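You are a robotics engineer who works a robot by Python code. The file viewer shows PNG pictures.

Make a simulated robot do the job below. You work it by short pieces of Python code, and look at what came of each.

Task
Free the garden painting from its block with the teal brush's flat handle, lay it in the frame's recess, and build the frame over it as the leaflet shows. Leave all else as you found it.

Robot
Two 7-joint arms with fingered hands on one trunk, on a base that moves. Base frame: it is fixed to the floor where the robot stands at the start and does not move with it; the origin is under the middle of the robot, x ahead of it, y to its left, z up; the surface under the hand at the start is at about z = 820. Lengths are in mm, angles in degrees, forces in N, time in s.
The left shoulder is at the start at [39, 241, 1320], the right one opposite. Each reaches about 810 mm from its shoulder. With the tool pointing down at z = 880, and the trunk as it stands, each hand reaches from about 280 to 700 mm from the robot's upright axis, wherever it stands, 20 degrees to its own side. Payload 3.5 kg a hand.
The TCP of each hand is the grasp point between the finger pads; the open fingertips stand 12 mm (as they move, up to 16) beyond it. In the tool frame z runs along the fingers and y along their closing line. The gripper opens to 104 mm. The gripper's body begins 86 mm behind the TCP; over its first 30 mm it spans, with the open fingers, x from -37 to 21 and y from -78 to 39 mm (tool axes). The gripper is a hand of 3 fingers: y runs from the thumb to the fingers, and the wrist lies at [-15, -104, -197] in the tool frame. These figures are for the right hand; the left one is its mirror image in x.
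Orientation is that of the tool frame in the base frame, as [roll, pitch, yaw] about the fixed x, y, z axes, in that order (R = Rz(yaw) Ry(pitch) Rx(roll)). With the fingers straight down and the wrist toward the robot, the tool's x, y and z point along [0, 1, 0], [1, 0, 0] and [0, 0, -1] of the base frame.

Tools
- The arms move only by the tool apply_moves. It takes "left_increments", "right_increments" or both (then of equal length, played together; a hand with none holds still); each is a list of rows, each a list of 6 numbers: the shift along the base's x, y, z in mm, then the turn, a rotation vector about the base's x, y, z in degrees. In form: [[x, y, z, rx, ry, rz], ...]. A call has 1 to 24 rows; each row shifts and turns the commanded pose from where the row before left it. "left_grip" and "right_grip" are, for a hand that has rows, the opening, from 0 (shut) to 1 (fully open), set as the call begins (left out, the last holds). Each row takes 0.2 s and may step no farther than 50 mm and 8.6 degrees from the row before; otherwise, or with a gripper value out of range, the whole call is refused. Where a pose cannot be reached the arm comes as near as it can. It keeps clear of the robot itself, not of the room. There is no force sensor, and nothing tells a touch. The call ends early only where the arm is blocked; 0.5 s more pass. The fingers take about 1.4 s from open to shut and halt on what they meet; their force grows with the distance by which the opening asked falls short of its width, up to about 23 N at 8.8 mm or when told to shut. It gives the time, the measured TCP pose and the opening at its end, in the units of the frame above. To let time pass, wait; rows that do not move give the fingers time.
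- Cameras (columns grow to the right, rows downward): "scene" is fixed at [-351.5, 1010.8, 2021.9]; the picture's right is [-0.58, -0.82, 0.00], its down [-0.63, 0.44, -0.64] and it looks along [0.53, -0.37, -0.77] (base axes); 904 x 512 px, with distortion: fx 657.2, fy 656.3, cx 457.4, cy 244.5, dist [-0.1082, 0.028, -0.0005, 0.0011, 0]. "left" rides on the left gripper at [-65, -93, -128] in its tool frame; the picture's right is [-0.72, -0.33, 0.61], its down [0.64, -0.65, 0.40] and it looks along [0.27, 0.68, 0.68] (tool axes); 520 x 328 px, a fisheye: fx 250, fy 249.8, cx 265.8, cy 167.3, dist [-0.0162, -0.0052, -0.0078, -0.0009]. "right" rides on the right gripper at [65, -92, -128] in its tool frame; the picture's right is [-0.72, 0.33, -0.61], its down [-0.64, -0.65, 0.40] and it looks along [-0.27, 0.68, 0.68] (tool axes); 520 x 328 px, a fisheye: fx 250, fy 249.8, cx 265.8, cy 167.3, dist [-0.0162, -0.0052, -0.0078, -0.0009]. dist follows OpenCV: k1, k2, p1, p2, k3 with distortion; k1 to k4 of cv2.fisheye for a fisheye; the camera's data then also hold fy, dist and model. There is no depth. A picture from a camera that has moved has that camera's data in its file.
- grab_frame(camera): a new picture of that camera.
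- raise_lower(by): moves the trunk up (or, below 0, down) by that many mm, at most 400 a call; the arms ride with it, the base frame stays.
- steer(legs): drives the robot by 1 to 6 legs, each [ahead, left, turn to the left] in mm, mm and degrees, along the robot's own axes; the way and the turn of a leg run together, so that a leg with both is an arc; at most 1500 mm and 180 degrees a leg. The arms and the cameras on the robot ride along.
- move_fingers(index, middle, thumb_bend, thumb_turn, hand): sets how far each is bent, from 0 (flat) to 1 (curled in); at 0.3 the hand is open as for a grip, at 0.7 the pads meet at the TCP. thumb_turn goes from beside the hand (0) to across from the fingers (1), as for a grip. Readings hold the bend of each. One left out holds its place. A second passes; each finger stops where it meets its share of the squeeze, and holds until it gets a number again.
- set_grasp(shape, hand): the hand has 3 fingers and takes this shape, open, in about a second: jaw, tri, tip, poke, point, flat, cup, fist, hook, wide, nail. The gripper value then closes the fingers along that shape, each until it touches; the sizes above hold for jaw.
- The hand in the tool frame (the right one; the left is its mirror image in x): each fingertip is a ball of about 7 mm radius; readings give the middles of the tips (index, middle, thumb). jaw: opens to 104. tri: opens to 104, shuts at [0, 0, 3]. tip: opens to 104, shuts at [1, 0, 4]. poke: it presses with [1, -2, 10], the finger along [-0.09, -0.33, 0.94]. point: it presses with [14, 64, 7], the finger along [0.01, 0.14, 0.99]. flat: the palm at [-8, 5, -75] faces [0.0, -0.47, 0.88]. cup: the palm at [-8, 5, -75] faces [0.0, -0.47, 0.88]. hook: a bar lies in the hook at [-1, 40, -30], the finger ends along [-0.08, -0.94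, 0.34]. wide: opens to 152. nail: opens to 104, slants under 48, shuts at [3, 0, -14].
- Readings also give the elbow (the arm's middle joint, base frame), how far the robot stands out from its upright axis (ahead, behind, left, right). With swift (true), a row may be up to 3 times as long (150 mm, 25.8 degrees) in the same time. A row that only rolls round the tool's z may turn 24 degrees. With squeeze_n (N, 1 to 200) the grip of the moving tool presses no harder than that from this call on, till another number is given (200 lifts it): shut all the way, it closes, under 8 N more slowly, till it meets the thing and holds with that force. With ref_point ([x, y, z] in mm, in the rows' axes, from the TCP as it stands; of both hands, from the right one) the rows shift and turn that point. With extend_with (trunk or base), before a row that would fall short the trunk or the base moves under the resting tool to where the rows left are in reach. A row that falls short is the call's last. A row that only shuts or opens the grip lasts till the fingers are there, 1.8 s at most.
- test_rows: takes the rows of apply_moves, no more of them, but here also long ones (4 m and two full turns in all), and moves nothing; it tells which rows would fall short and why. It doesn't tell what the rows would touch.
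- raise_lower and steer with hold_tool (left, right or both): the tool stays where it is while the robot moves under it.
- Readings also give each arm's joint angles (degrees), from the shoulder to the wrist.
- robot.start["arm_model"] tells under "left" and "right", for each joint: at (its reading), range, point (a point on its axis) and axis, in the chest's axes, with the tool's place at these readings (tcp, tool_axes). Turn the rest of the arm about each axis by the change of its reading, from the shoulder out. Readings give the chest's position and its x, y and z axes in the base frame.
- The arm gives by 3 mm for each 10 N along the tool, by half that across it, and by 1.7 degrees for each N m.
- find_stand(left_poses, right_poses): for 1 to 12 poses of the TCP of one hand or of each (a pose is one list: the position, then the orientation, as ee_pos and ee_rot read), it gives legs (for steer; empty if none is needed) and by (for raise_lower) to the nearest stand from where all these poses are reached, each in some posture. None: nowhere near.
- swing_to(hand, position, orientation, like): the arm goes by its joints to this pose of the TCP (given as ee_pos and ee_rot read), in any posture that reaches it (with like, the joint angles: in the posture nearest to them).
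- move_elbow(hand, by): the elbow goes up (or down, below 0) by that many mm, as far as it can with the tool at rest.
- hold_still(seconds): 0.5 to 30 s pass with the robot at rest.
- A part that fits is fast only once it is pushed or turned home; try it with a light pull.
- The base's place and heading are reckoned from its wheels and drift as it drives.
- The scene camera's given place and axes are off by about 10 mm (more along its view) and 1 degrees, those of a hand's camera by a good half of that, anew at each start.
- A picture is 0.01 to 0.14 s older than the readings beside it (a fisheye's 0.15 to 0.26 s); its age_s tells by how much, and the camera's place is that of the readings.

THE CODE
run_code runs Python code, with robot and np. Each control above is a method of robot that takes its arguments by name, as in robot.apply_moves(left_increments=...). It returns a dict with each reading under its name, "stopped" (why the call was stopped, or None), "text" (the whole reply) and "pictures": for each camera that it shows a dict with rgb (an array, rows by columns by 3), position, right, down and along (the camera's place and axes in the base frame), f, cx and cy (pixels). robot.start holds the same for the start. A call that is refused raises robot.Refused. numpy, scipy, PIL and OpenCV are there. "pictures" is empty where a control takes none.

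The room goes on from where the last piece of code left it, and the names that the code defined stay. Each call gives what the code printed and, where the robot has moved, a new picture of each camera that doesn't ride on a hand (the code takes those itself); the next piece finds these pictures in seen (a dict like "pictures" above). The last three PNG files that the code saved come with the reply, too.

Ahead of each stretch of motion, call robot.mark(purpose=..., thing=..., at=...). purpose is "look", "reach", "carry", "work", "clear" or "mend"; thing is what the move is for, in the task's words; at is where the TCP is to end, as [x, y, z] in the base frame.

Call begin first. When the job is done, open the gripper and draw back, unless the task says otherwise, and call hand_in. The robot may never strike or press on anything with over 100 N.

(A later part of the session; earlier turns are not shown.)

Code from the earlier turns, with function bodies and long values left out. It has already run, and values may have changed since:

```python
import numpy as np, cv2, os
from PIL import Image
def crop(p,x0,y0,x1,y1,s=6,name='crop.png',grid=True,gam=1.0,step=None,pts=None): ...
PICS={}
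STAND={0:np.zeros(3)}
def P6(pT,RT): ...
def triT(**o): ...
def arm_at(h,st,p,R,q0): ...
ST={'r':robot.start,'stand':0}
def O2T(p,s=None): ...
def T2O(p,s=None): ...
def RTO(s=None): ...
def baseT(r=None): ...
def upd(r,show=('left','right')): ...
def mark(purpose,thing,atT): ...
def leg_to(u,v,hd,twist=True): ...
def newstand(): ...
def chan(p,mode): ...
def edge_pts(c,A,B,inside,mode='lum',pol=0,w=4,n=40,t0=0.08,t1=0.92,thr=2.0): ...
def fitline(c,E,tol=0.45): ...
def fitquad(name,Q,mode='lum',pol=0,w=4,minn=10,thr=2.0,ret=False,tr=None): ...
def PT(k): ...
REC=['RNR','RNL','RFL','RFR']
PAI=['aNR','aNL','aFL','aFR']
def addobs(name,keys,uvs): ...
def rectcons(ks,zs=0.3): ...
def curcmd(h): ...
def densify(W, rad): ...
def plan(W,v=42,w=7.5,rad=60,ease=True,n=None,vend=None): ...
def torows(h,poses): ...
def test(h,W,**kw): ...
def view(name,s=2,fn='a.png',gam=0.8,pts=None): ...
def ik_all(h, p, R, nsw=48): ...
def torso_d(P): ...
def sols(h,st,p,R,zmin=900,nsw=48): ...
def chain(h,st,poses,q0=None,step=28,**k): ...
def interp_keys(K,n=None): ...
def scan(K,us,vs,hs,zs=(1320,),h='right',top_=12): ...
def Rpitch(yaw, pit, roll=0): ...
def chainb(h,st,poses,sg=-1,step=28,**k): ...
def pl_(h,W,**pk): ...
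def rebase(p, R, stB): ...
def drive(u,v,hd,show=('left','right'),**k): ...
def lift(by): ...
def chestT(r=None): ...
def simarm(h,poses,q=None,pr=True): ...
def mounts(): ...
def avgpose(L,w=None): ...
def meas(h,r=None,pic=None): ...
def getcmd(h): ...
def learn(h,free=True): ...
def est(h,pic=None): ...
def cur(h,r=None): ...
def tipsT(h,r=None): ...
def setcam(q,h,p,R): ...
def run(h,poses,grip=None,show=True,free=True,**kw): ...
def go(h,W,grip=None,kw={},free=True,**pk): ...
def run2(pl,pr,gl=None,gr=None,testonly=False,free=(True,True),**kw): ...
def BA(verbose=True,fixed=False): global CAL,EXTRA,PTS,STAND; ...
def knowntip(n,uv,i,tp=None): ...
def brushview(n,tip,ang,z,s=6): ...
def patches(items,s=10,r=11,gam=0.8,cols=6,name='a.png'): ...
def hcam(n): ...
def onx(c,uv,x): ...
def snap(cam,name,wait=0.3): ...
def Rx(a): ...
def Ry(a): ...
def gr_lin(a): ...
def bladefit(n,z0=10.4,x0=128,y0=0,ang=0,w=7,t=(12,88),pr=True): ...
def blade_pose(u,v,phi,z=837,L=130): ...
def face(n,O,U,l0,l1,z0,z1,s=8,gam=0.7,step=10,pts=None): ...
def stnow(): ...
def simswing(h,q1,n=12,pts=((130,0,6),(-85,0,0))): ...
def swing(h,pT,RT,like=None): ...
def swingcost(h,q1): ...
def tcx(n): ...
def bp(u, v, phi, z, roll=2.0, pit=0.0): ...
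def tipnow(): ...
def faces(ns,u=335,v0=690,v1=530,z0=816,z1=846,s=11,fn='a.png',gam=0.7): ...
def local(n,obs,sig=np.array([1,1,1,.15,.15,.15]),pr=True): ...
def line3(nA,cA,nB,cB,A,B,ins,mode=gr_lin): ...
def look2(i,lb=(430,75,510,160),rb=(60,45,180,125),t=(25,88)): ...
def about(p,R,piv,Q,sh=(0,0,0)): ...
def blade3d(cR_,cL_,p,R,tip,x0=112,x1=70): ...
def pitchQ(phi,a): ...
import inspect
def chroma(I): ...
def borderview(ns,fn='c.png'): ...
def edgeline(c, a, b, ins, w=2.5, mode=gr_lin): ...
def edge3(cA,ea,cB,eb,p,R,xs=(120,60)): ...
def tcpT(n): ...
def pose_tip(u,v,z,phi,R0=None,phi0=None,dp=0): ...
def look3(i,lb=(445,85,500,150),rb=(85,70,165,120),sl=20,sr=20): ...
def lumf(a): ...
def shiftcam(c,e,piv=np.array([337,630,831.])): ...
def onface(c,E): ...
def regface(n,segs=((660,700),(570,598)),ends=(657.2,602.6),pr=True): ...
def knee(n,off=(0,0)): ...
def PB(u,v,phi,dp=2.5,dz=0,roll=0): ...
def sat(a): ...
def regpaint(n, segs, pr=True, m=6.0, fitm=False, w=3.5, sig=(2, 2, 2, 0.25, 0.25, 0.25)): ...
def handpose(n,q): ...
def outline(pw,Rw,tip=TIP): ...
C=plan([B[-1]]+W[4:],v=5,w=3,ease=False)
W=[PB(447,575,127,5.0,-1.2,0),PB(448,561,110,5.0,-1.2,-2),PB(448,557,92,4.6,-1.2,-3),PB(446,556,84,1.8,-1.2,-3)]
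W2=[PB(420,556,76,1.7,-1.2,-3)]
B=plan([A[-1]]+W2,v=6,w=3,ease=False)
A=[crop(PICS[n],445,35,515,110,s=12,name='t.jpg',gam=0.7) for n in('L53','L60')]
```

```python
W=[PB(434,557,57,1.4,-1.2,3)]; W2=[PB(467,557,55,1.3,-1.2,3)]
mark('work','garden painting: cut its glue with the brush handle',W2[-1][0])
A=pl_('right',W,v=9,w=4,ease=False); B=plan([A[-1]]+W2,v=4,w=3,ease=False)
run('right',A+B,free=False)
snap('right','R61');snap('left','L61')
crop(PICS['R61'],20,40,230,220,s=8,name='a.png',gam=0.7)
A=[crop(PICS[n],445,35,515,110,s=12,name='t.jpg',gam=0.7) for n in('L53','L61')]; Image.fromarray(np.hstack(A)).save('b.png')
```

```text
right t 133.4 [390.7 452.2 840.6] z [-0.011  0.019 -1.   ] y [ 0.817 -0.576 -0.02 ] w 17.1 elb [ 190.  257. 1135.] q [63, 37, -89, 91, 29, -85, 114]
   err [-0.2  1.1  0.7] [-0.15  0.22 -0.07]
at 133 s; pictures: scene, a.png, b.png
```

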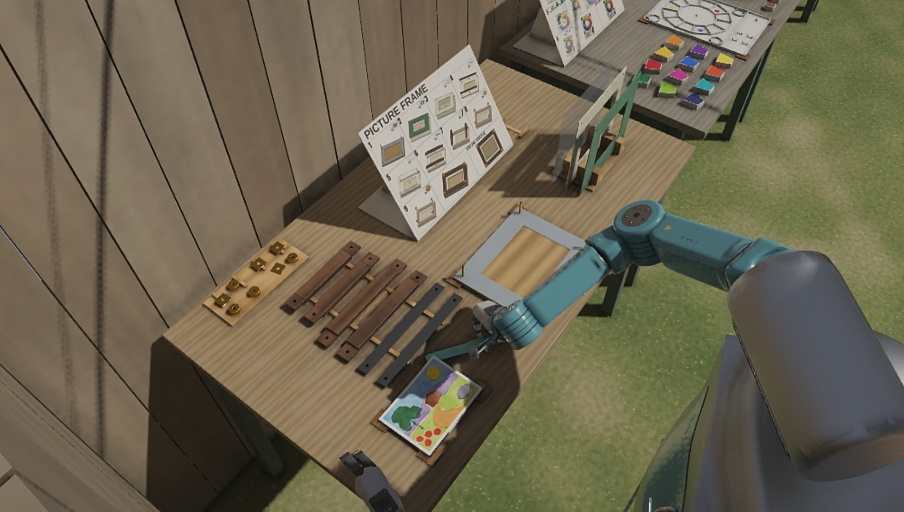

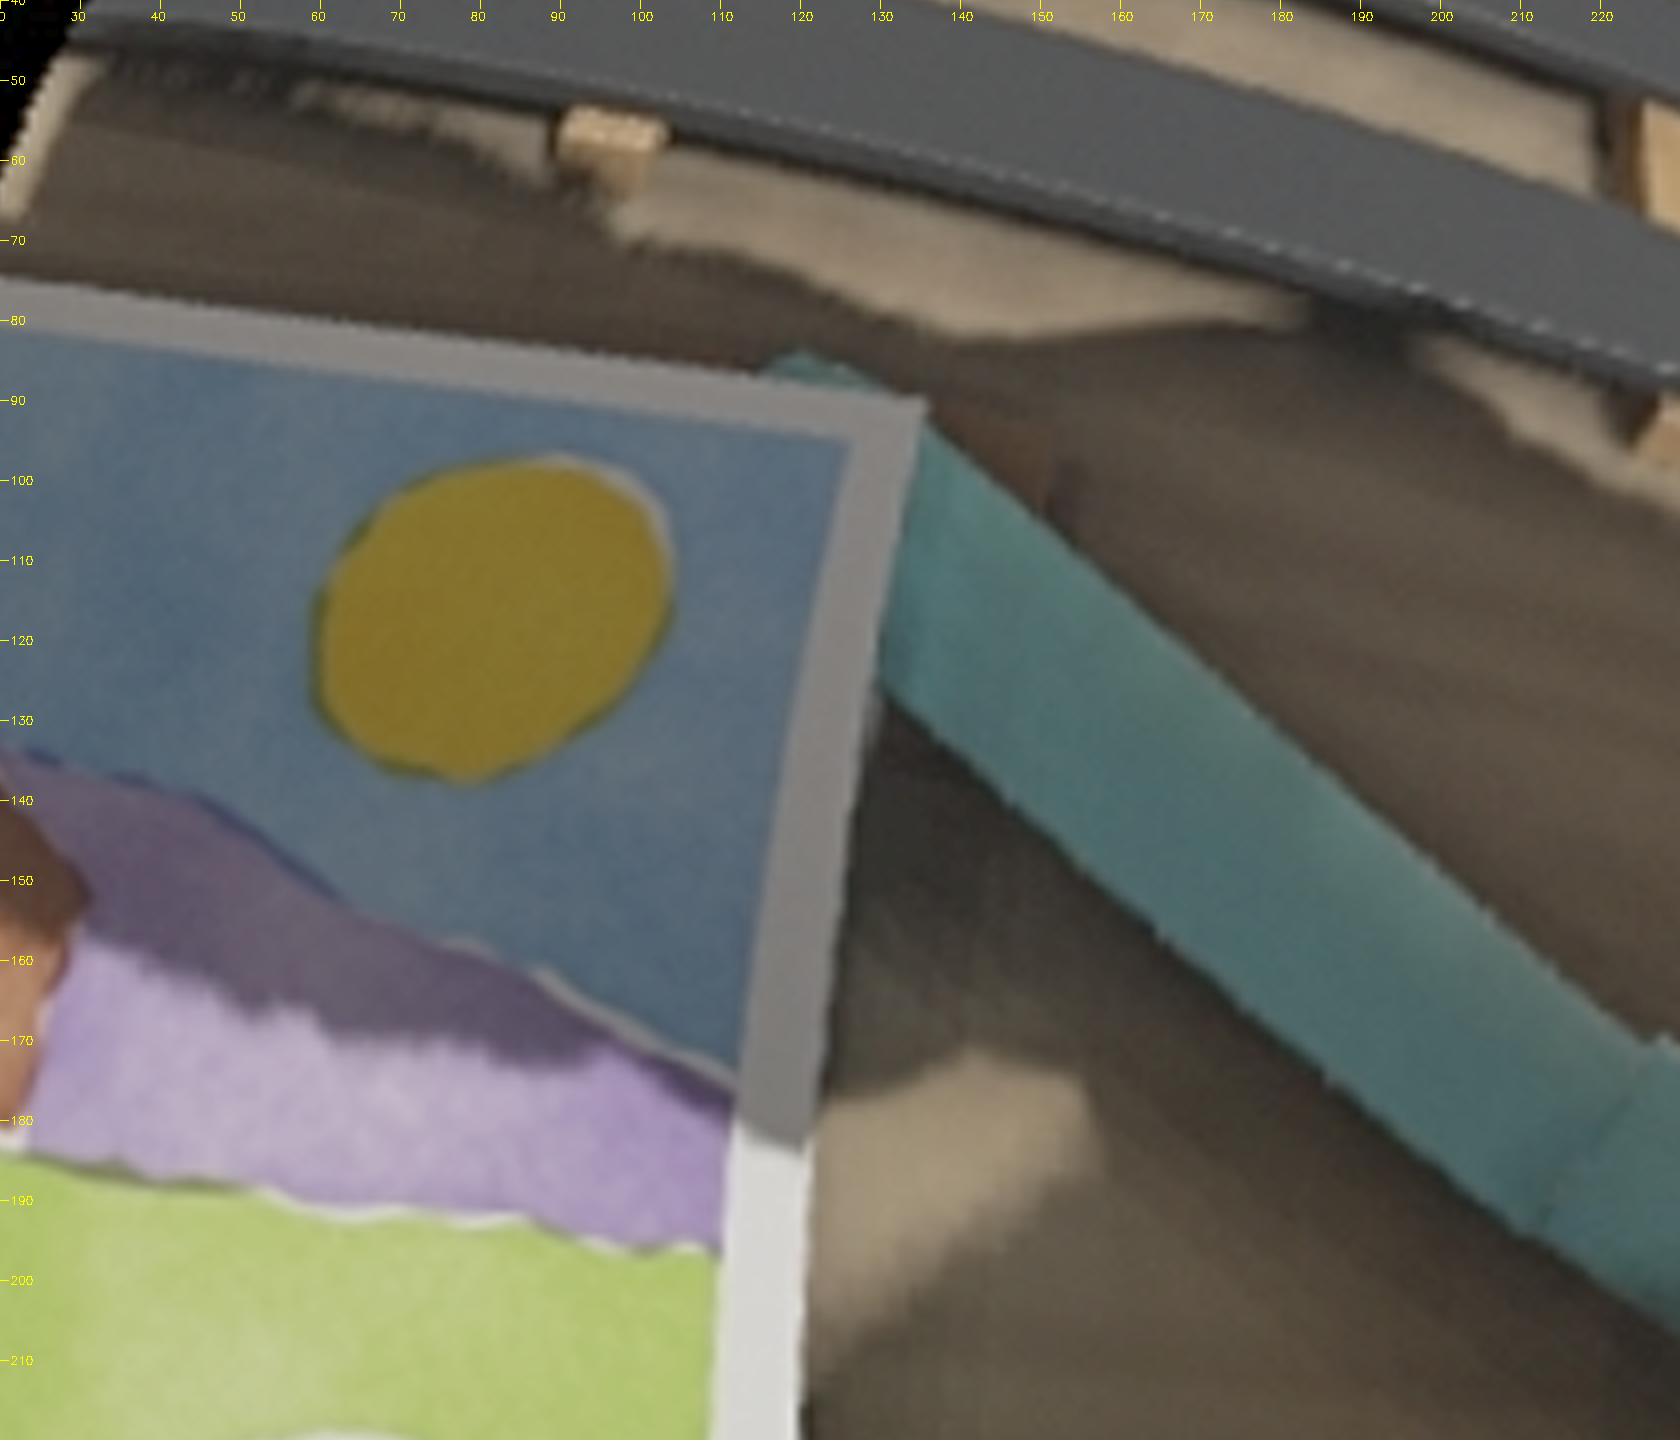

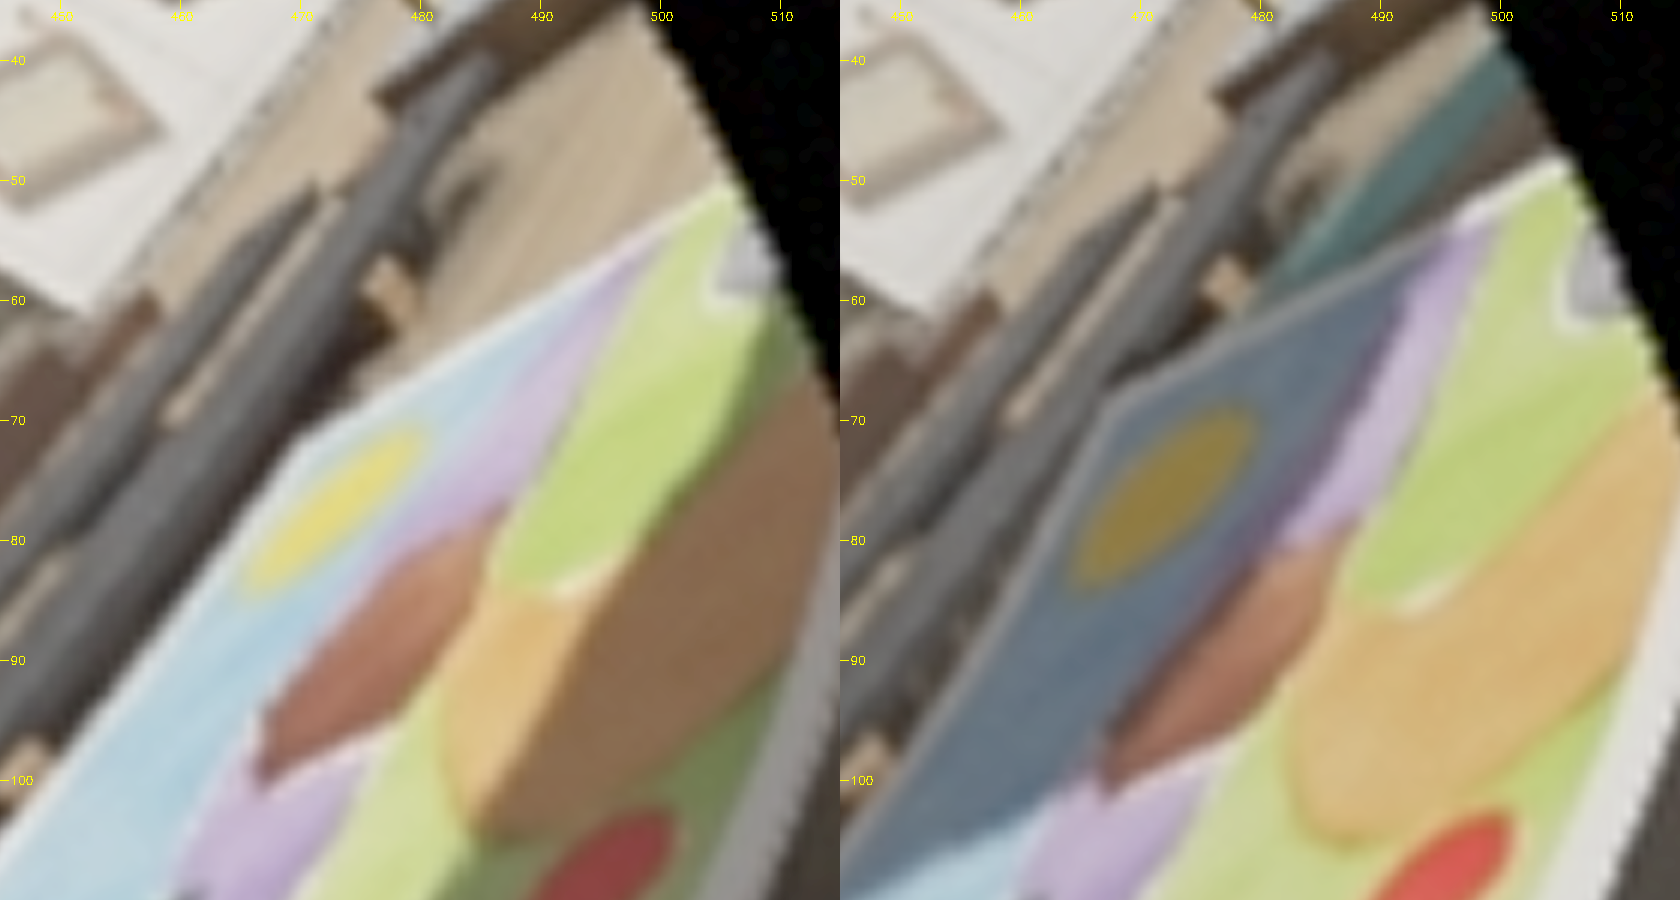

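```python
W=[PB(456,563,70,2.2,-1.2,3),PB(450,566,92,4.8,-1.2,3),PB(449,572,112,5.0,-1.2,3),PB(449,598,129,5.0,-1.2,3.5)]
W2=[PB(449.5,655,130,4.9,-1.2,3.5)]
mark('work','garden painting: cut its glue with the brush handle',W2[-1][0])
A=pl_('right',W,v=14,w=5,rad=6,ease=False); B=plan([A[-1]]+W2,v=4.5,w=3,ease=False)
print(len(A),len(B))
run('right',A+B,free=False)
snap('right','R62');snap('left','L62')
crop(PICS['R62'],20,20,330,270,s=5.5,name='a.png',gam=0.7)
A=[crop(PICS[n],415,50,500,145,s=10,name='t.jpg',gam=0.7) for n in('L53','L62')]; Image.fromarray(np.hstack(A)).save('b.png')
```

```text
16 13
right t 140.7 [532.  555.6 849.2] z [ 0.013 -0.055 -0.998] y [ 0.767  0.642 -0.025] w 17.0 elb [ 217.  397. 1157.] q [71, 10, -88, 23, 92, -33, -21]
   err [0.4 0.8 1. ] [-0.01 -0.14  0.14]
at 141 s; pictures: scene, a.png, b.png
```

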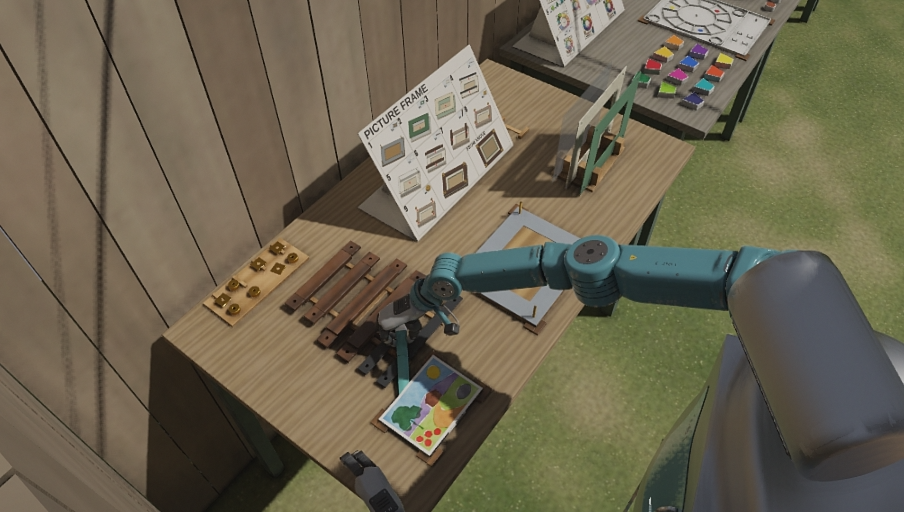

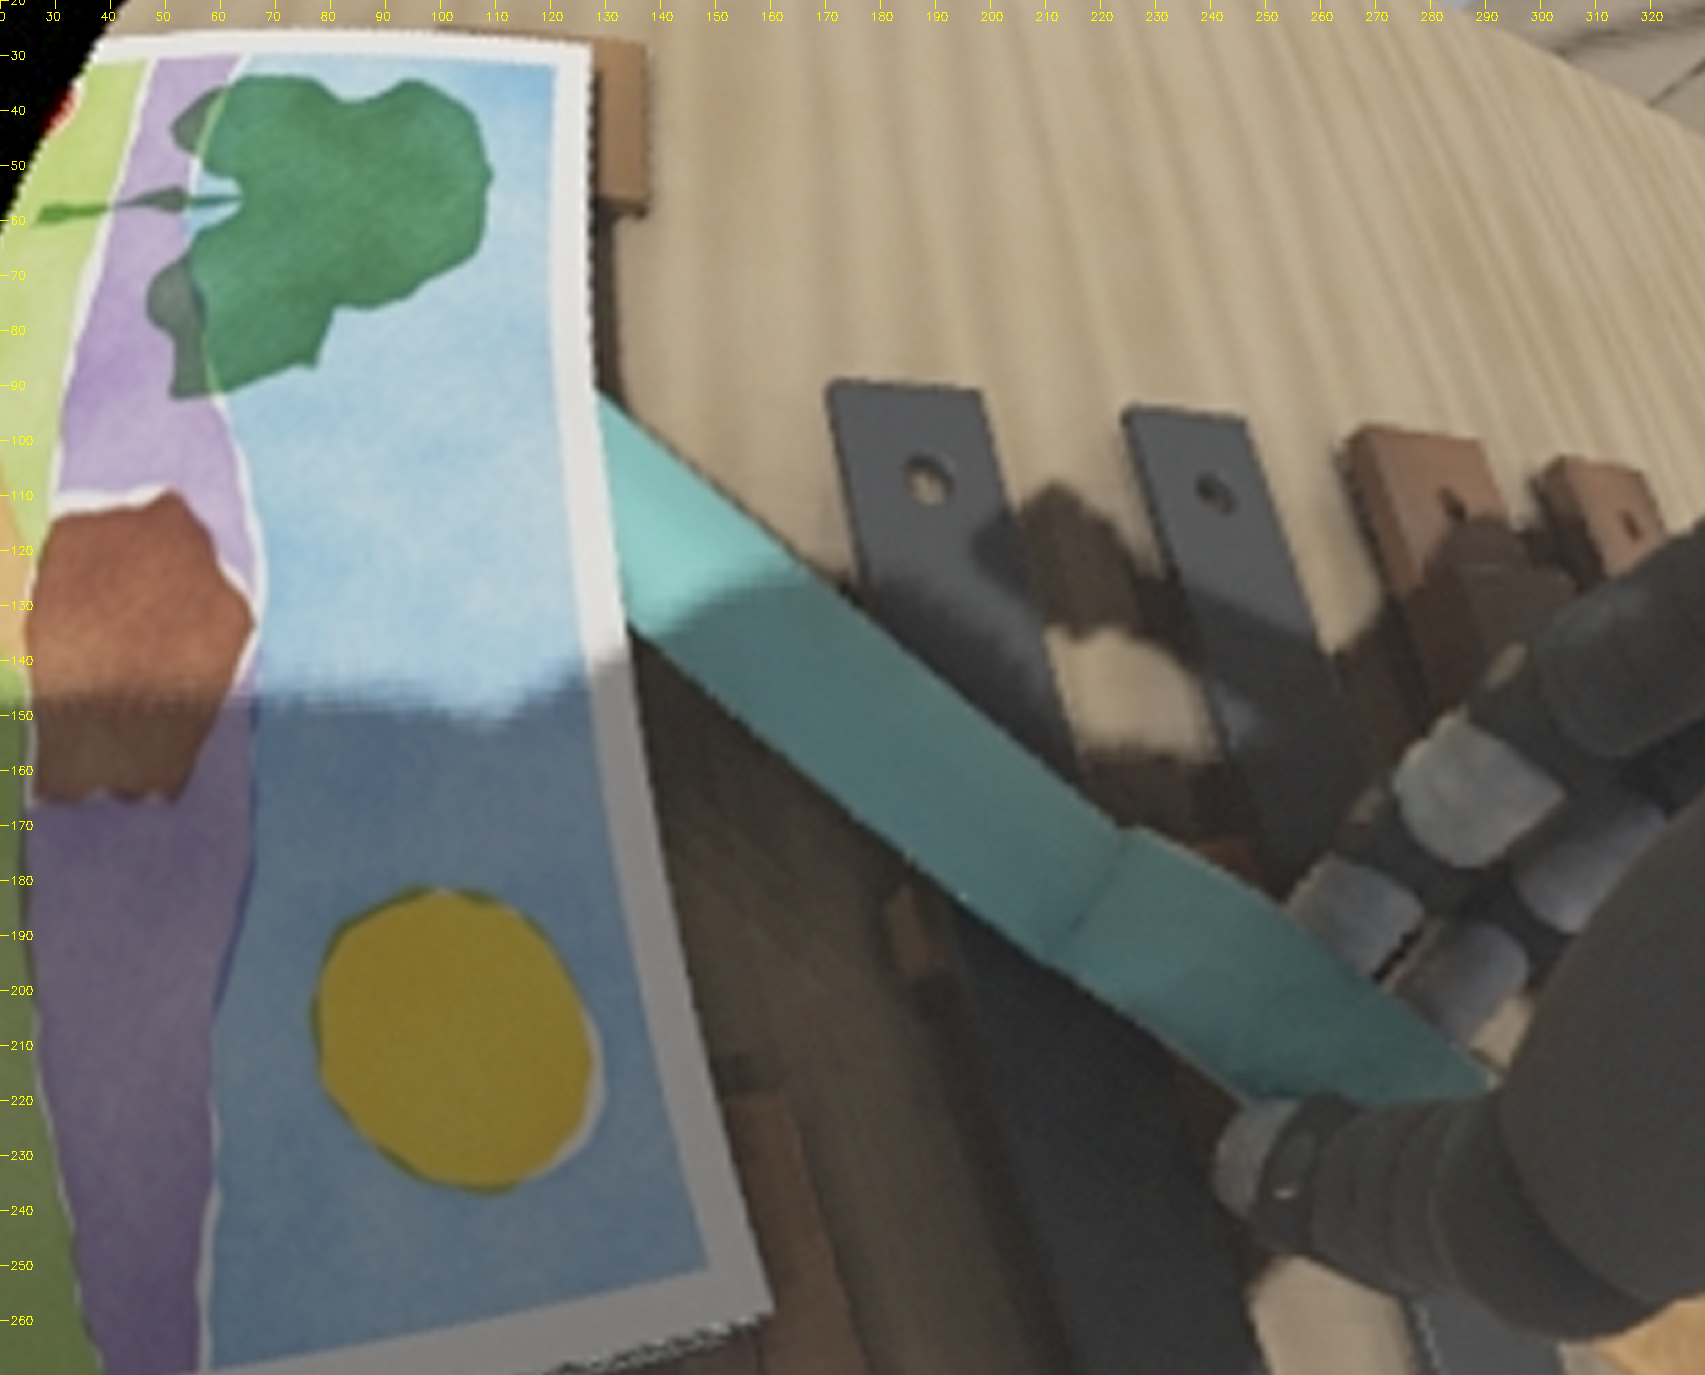

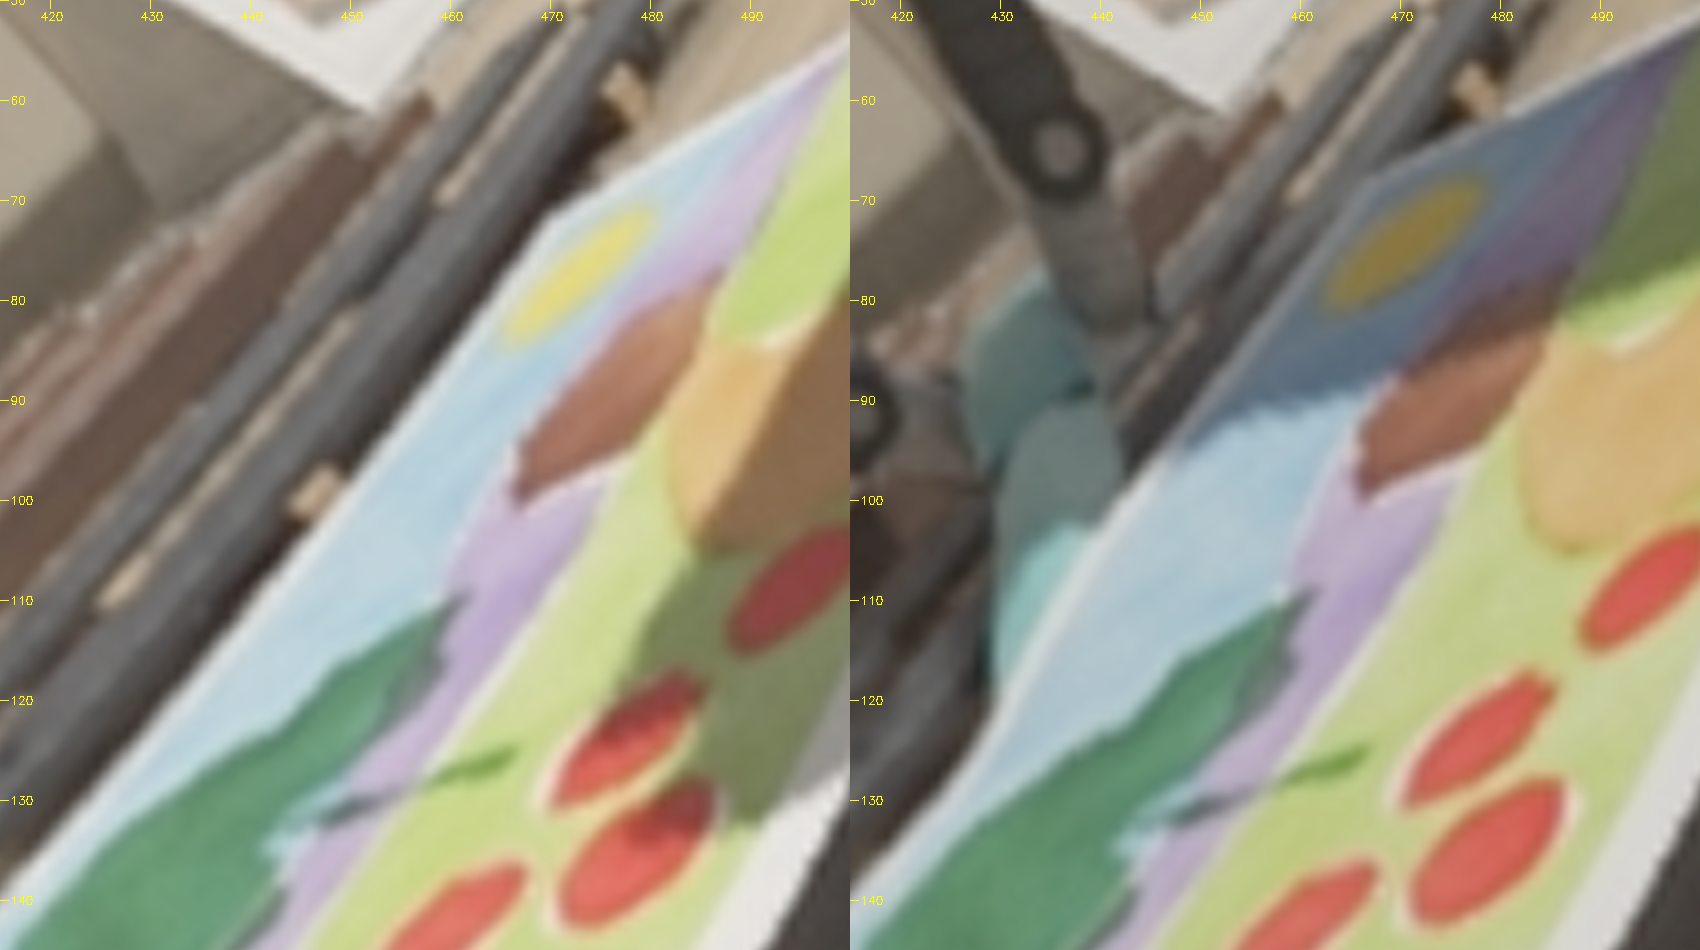

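```python
W=[PB(450,700,127,4.8,-1.4,3.5),PB(450,724,127,4.8,-1.4,3.5),PB(446,724.5,128,4.8,-1.4,-2),PB(406,724.5,136,4.8,-1.4,-2)]
print([w[0].round(0) for w in W]); test('right',W,v=8,w=3,rad=2)
print(Rpitch(-90,50).round(2))
for yaw in(-90,-80,-70):
    for p in([400,775,875],[400,700,850],[400,700,930]):
        Q,E=sols('left',stnow(),p,Rpitch(yaw,50),zmin=880); 
        if len(Q):
            i=np.argmin(np.abs(Q-ST['r']['left_joint angles']).sum(1)); print(yaw,p,len(Q),Q[i].round(0),E[i].round(0))
        else: print(yaw,p,'none')
test('left',[([400,775,875],Rpitch(-90,50)),([400,700,850],Rpitch(-90,50))])
```

```text
[array([527., 596., 848.]), array([527., 620., 848.]), array([524., 621., 848.]), array([498., 633., 848.])]
15 rows: right hand would fall short: row 6, 7, 8 (row 6: the arm is stretched; short by 8.0 mm and 0.0 degrees; another posture of the arm reaches the last pose; with extend_with the robot looks for a place from which the rows are in reach)
right fingertips at the last pose, as now bent (base frame): [[232.0, 772.0, 845.0], [249.0, 766.0, 846.0], [226.0, 740.0, 844.0]]
[[ 1.    0.    0.  ]
 [ 0.   -0.64 -0.77]
 [ 0.    0.77 -0.64]]
-90 [400, 775, 875] none
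-90 [400, 700, 850] none
-90 [400, 700, 930] none
-80 [400, 775, 875] none
-80 [400, 700, 850] none
-80 [400, 700, 930] none
-70 [400, 775, 875] none
-70 [400, 700, 850] none
-70 [400, 700, 930] none
13 rows: left hand would fall short: row 6, 7, 8, 9, 10, 11 (row 6: the arm is stretched; short by 5.0 mm and 6.0 degrees; the last pose is in reach with the trunk moved by -250.0 mm; with extend_with the robot looks for a place from which the rows are in reach)
left fingertips at the last pose, as now bent (base frame): [[118.0, 764.0, 863.0], [134.0, 770.0, 863.0], [114.0, 792.0, 832.0]]
at 141 s; pictures: scene
```

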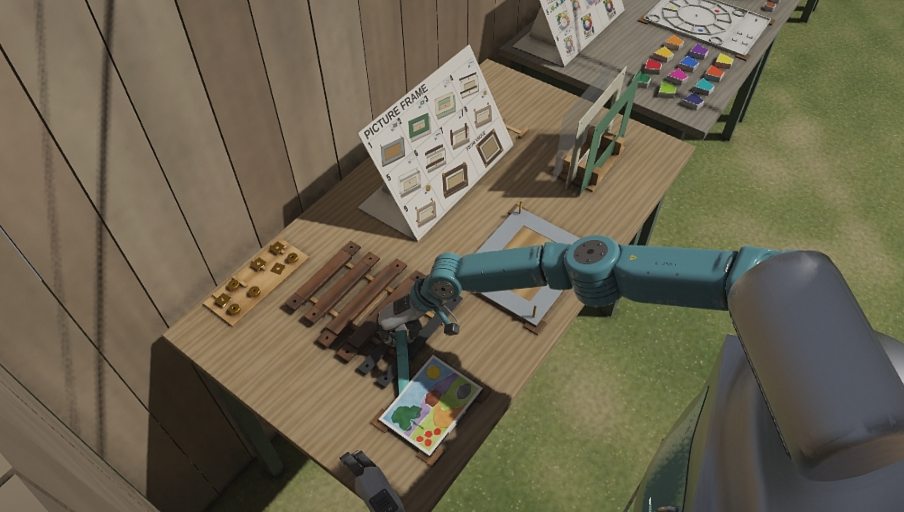

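```python
print(ST['r']['stands out'], ST['r']['chest position'])
pr_now=curcmd('right')
PRs=[pr_now,PB(450,690,130,4.8),PB(450,724,130,4.8),PB(406,724,136,4.8),PB(425,705,136,4.8,30)]
PLs=[(np.array(p,float),Rpitch(y,50)) for p,y in(([400,770,875],-90),([400,700,850],-90),([400,700,930],-90),([420,500,960],-90),([438,330,930],-90),([438,295,848],-90),([438,350,880],-90))]
res=[]
for u in(-20,20,60,100):
  for v in(440,480,520,560,600):
    for hd in(-10,0,13):
        st=(u+29*np.cos(np.radians(hd)),v+29*np.sin(np.radians(hd)),hd,1274.6,4.56,0)
        a=[len(sols('right',st,*x,nsw=24)[0]) for x in PRs]; b=[len(sols('left',st,*x,zmin=900,nsw=24)[0]) for x in PLs]
        res.append((min(a+b),sum(a+b),u,v,hd,a,b))
res.sort(reverse=True)
for r in res[:14]: print(r)
```

```text
[728.0, 240.0, 305.0, 322.0] [-344.3, 489.6, 1275.8]
(14, 182, 60, 480, 0, [16, 14, 14, 14, 15], [15, 15, 16, 17, 15, 14, 17])
(13, 182, 20, 480, 0, [16, 15, 15, 15, 15], [13, 15, 15, 17, 16, 13, 17])
(12, 184, 20, 560, -10, [15, 15, 15, 14, 14], [15, 19, 18, 15, 16, 12, 16])
(12, 182, 60, 560, -10, [16, 16, 15, 15, 16], [16, 17, 15, 15, 14, 15, 12])
(12, 179, 100, 560, -10, [16, 16, 14, 15, 16], [16, 17, 14, 17, 14, 12, 12])
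(12, 171, 60, 520, -10, [15, 15, 12, 12, 15], [14, 17, 13, 15, 14, 14, 15])
(11, 182, 60, 520, 0, [16, 16, 15, 15, 16], [13, 17, 16, 18, 14, 11, 15])
(11, 176, 100, 520, 0, [16, 15, 15, 15, 16], [13, 17, 16, 16, 13, 11, 13])
(11, 169, 100, 520, -10, [16, 14, 11, 12, 15], [14, 17, 13, 15, 16, 11, 15])
(11, 169, 100, 440, 13, [15, 14, 14, 14, 15], [11, 14, 13, 18, 15, 12, 14])
(11, 163, 100, 480, 0, [15, 15, 13, 11, 14], [11, 15, 14, 16, 14, 12, 13])
(10, 170, 20, 520, -10, [14, 15, 10, 11, 12], [13, 18, 13, 15, 17, 17, 15])
(10, 157, 100, 440, 0, [14, 13, 10, 10, 12], [13, 15, 12, 17, 13, 14, 14])
(9, 179, 60, 600, -10, [16, 16, 16, 16, 15], [16, 19, 17, 14, 12, 9, 13])
at 141 s; pictures: none, as the robot has not moved
```

```python
W=[PB(424,642,130,4.6,2.5,1)]
mark('work','garden painting: keep the brush handle under it while stepping up',W[-1][0])
go('right',W,v=12,w=3,free=False)
pre=dict(right=cur('right'),left=cur('left'))
r=drive(45,490,0,hold_tool='both')
print(r['stopped']); print(cur('right')[0],pre['right'][0],cur('left')[0],pre['left'][0])
snap('right','R63');snap('left','L63');snap('scene','S63')
view('R63',s=3,fn='a.png'); view('L63',s=3,fn='b.png')
```

```text
right t 142.1 [506.5 542.2 852.3] z [ 0.04  -0.024 -0.999] y [0.769 0.639 0.016] w 17.2 elb [ 225.  325. 1172.] q [75, 25, -102, 51, 80, -26, 7]
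   err [0.5 0.6 1.2] [-0.03  0.03 -0.28]
left t 147.3 [413.  825.4 881.5] z [ 0.738 -0.2   -0.644] y [ 0.622 -0.169  0.765] w 26.5 elb [ -41.  800. 1012.] q [-28, 10, 24, 106, 122, -36, -106]
right t 147.3 [507.1 541.1 852.2] z [ 0.043 -0.024 -0.999] y [0.772 0.636 0.018] w 17.8 elb [ 366.  212. 1142.] q [69, 13, -102, 88, 30, -50, 58]
leg [196.8, -113.7, -13.1] base [ 43.6 495.7  -0.1]
None
[507.14615515 541.09645895 852.16567893] [506.45786943 542.24899328 852.32057325] [412.96545692 825.40377058 881.51739711] [410.77178523 826.83637447 880.79867384]
at 147 s; pictures: scene, a.png, b.png
```

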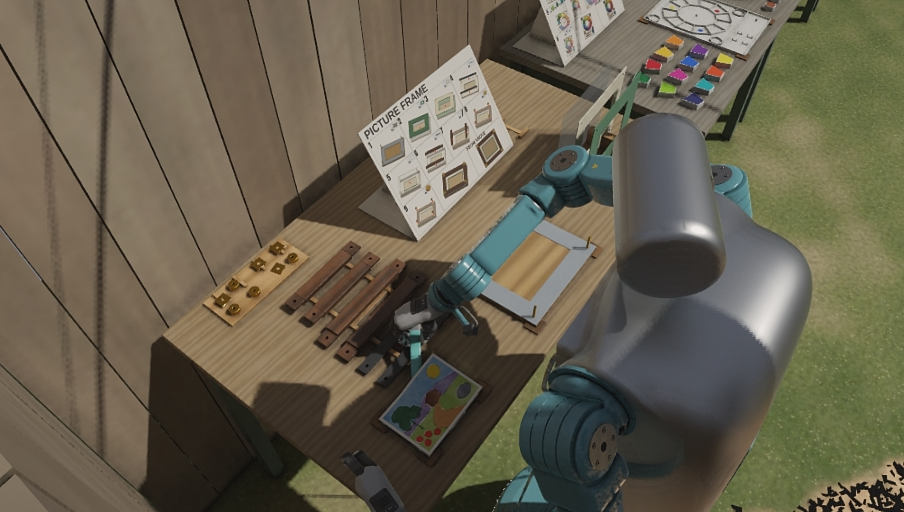

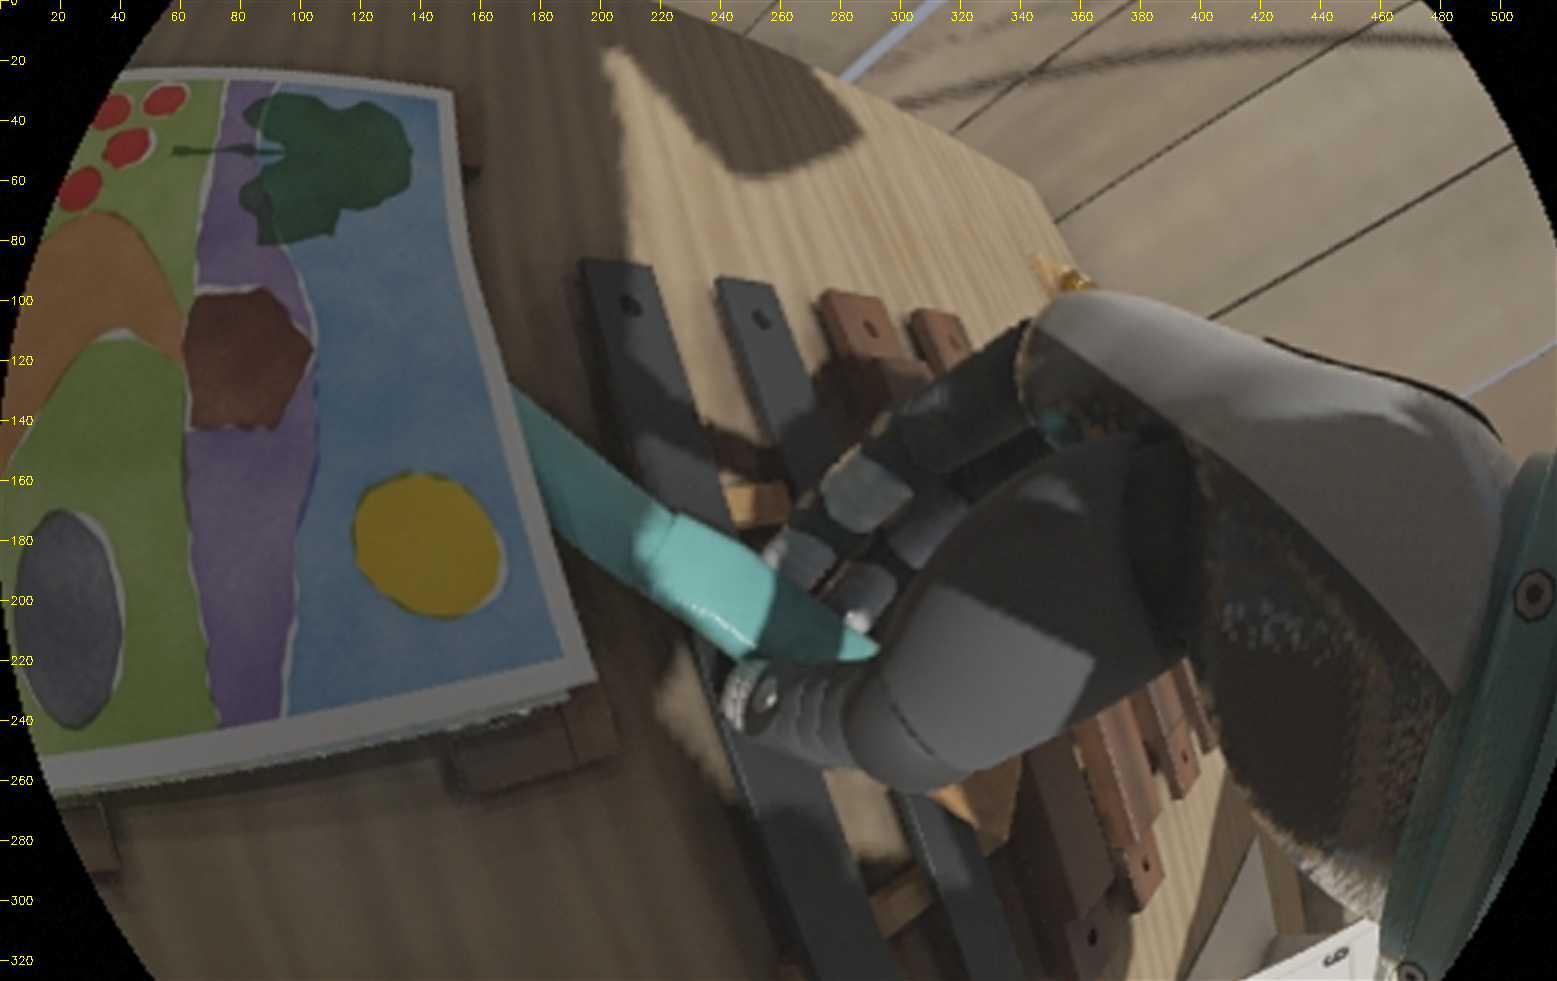

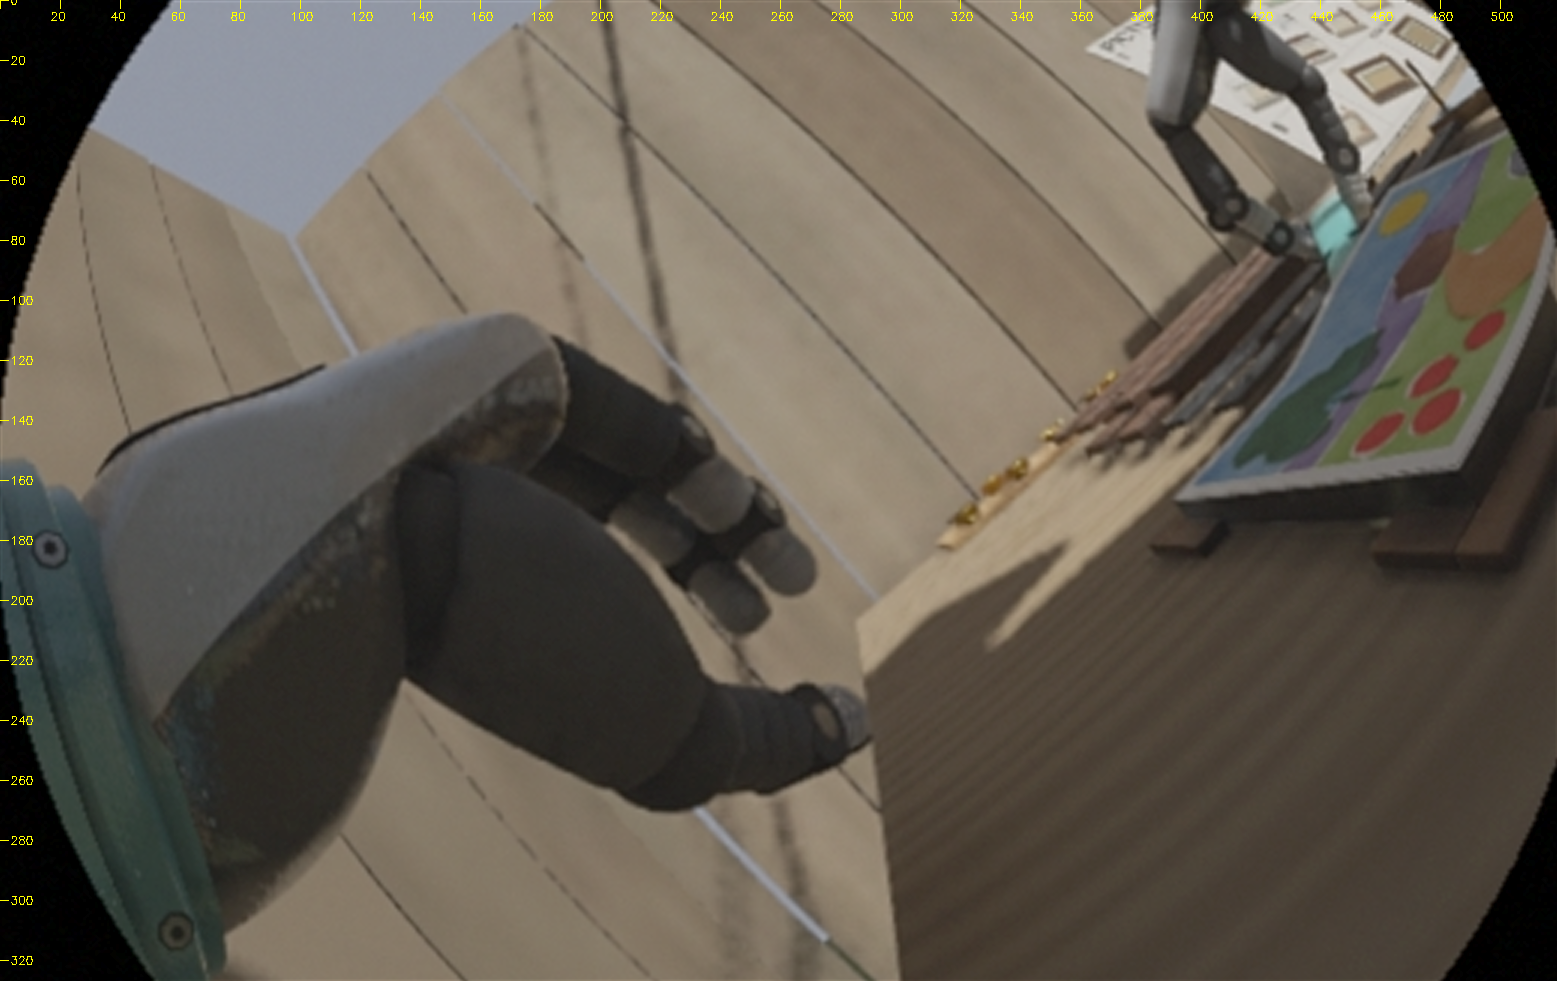

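```python
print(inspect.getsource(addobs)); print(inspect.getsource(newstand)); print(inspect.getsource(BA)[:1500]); print(ST['stand'],STAND)
O={'h1L':dict(R52=(195.5,25.5),R58=(179.2,46),R59=(181.5,62.5),R62=(189,107.3),R63=(210.3,101.7)),
   'h2L':dict(R58=(225,54),R62=(241,109.7),R63=(254,106)),
   'h3L':dict(R58=(265,60.7),R62=(283.7,111.5),R63=(290,109)),
   'h1R':dict(R52=(319.7,67.7),R53=(276.5,47.5),R56=(292,79),R57=(295,100),R60=(291.3,123.7)),
   'h2R':dict(R52=(307.7,47.5),R53=(269.5,28.7),R56=(290.7,56),R57=(293.7,72.5),R60=(292.5,97.5),R63=(364,312)),
   'h3R':dict(R56=(290,36),R57=(293.3,48.3),R60=(293.7,75),R63=(382,288.5)),
   'bFL':dict(R52=(127,40.5),L53=(391.5,165.5),R62=(128,28),R63=(151,31),L63=(391.5,166.5)),
   'bNL':dict(L53=(487,154),L63=(487.3,156.3),R42=(90.2,112.5),L42=(381.8,220),R41=(65.5,97.8))}
patches([(n,k,uv) for k,o in O.items() for n,uv in o.items()],s=10,r=10,cols=9,gam=0.6)
```

```text
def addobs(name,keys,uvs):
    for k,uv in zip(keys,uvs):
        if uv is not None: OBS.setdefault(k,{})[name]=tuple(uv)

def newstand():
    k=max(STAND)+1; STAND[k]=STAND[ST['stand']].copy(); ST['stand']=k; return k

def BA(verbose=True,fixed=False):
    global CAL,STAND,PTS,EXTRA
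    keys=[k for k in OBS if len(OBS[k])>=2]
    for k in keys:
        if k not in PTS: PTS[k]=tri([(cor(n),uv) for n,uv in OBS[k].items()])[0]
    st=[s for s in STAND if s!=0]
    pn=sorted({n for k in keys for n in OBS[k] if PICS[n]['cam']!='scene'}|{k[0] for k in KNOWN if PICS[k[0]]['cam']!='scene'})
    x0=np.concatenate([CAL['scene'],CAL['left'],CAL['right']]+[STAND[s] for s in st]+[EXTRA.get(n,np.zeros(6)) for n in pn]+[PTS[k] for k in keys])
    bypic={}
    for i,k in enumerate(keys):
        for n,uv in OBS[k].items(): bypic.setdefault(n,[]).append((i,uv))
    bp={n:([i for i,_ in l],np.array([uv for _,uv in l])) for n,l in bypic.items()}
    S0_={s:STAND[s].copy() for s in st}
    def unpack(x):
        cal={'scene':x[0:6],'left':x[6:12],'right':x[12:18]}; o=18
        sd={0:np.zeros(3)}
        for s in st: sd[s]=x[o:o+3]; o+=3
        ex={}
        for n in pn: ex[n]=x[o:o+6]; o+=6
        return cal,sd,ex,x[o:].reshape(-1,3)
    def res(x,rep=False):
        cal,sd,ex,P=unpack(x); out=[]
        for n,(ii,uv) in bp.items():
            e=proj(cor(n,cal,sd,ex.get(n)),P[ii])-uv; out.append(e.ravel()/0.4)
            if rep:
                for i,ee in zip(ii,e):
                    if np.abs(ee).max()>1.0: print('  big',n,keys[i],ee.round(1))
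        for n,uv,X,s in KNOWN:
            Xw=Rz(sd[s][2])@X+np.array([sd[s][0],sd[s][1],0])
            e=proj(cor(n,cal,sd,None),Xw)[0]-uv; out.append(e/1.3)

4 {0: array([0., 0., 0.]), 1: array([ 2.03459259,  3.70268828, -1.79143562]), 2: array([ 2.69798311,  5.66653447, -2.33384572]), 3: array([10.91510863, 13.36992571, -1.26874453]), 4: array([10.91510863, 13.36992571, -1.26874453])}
at 147 s; pictures: a.png
```

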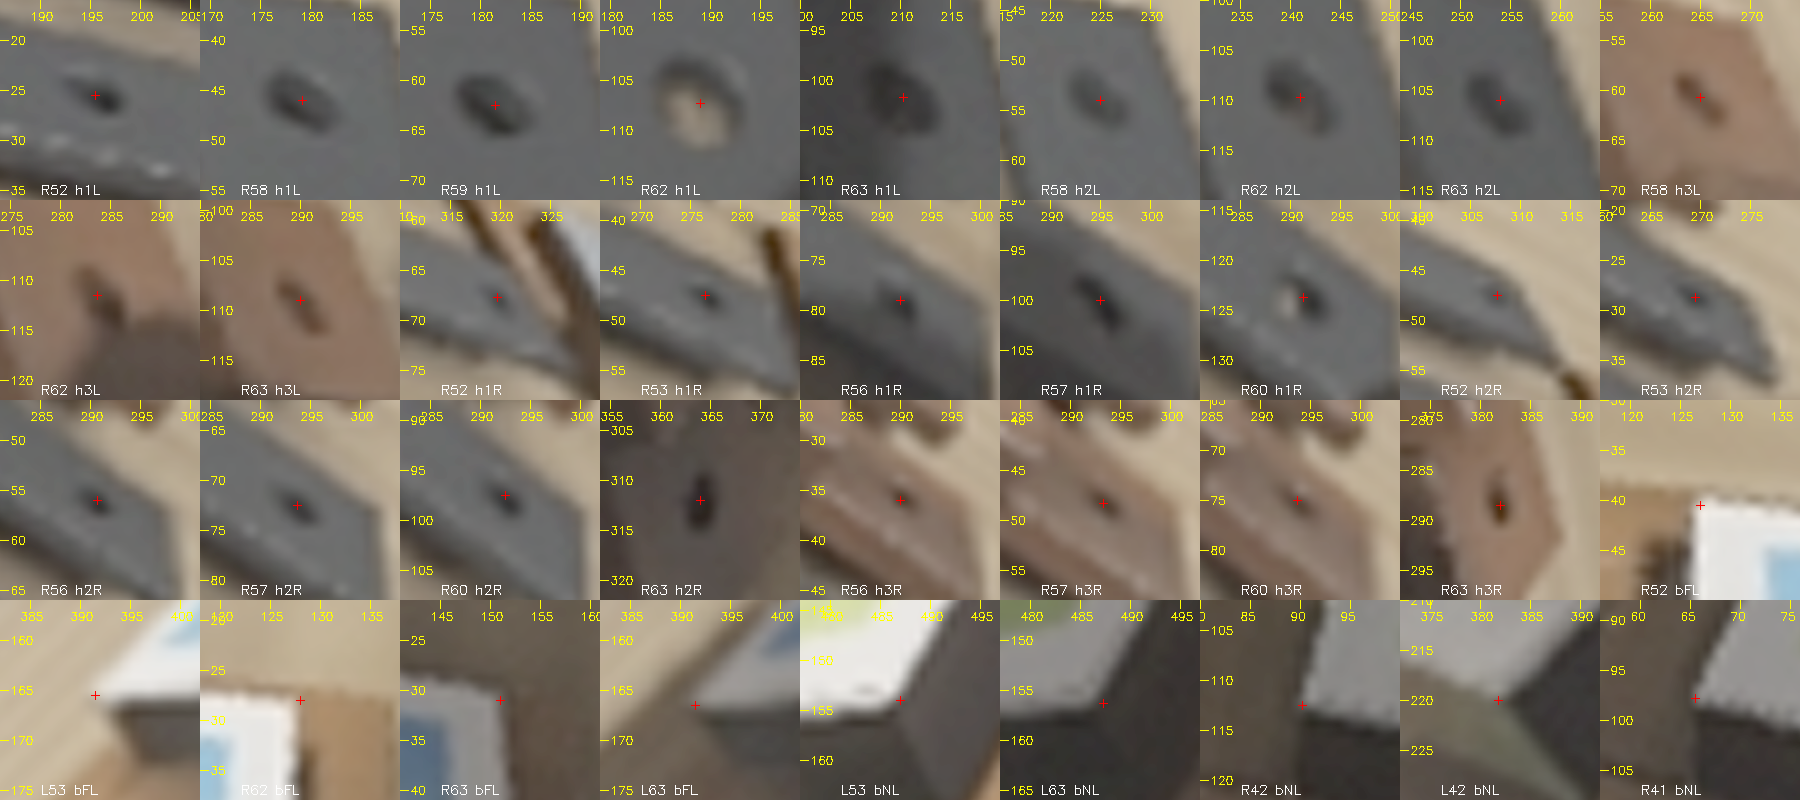

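```python
O['bFL']['R52']=(126.4,40.0)
for k,o in O.items():
    for n,uv in o.items(): addobs(n,[k],[uv])
BA()
for k in list(O)+REC+PAI: print(k,PT(k).round(1))
print(cur('right')[0],cur('left')[0],baseT())
for n in('R62','R63','L63','L53','R52'): print(n,EXTRA[n].round(2))
```

```text
big R52 h1L [-0.2  1.6]
  big R52 h2R [-0.9 -1.3]
  big R63 h1L [3.2 0.1]
  big R63 h2L [ 0.4 -2. ]
  big R63 h3L [-0.2 -3.7]
  big R63 h2R [-8.4 12.2]
  big R63 bFL [-0.1  1.2]
  big R57 h3R [-0.1 -2.1]
  big L53 bFL [-0.  -1.1]
  big L63 bNL [ 0. -1.]
  known R0 [ 0.9 -2. ]
cost 328.4 687 357
scene [-3.9  -1.08  2.54  0.2   0.59  0.18]
left [ 0.92  0.93  4.04  0.46 -0.55 -0.54]
right [-1.27  3.45  3.51  0.34  0.11 -0.35]
stand 4 [-18.77  19.86  -3.09]
h1L [505.9 641.6 831.6]
h2L [558.9 643.9 828.6]
h3L [609.6 641.8 834.6]
h1R [513.8 399.2 832. ]
h2R [568.  397.3 831.6]
h3R [682.  375.2 811.9]
bFL [460.  719.1 834.4]
bNL [338.5 719.4 831.4]
RNR [373.4 130.3 833.6]
RNL [373.8 310.6 833.5]
RFL [503.6 310.3 833.7]
RFR [503.1 130.  833.5]
aNR [335.5 543.3 832.7]
aNL [335.7 719.5 832.5]
aFL [462.1 719.3 832.9]
aFR [461.9 543.2 832.8]
[497.99954528 541.12510471 852.16567893] [412.92286604 828.28814205 881.51739711] [ 33.23985747 510.54437717  -1.89413318]
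R62 [ 0.19  1.26 -0.19  0.11 -0.   -0.05]
R63 [-0.51 -0.01  0.35 -0.05  0.04 -1.33]
L63 [-0.53 -2.06  0.15  0.02  0.05  0.05]
L53 [-0.52  0.49  0.92 -0.04  0.05 -0.02]
R52 [-1.1   0.31  0.36 -0.03  0.09  0.25]
at 147 s; pictures: none, as the robot has not moved
```

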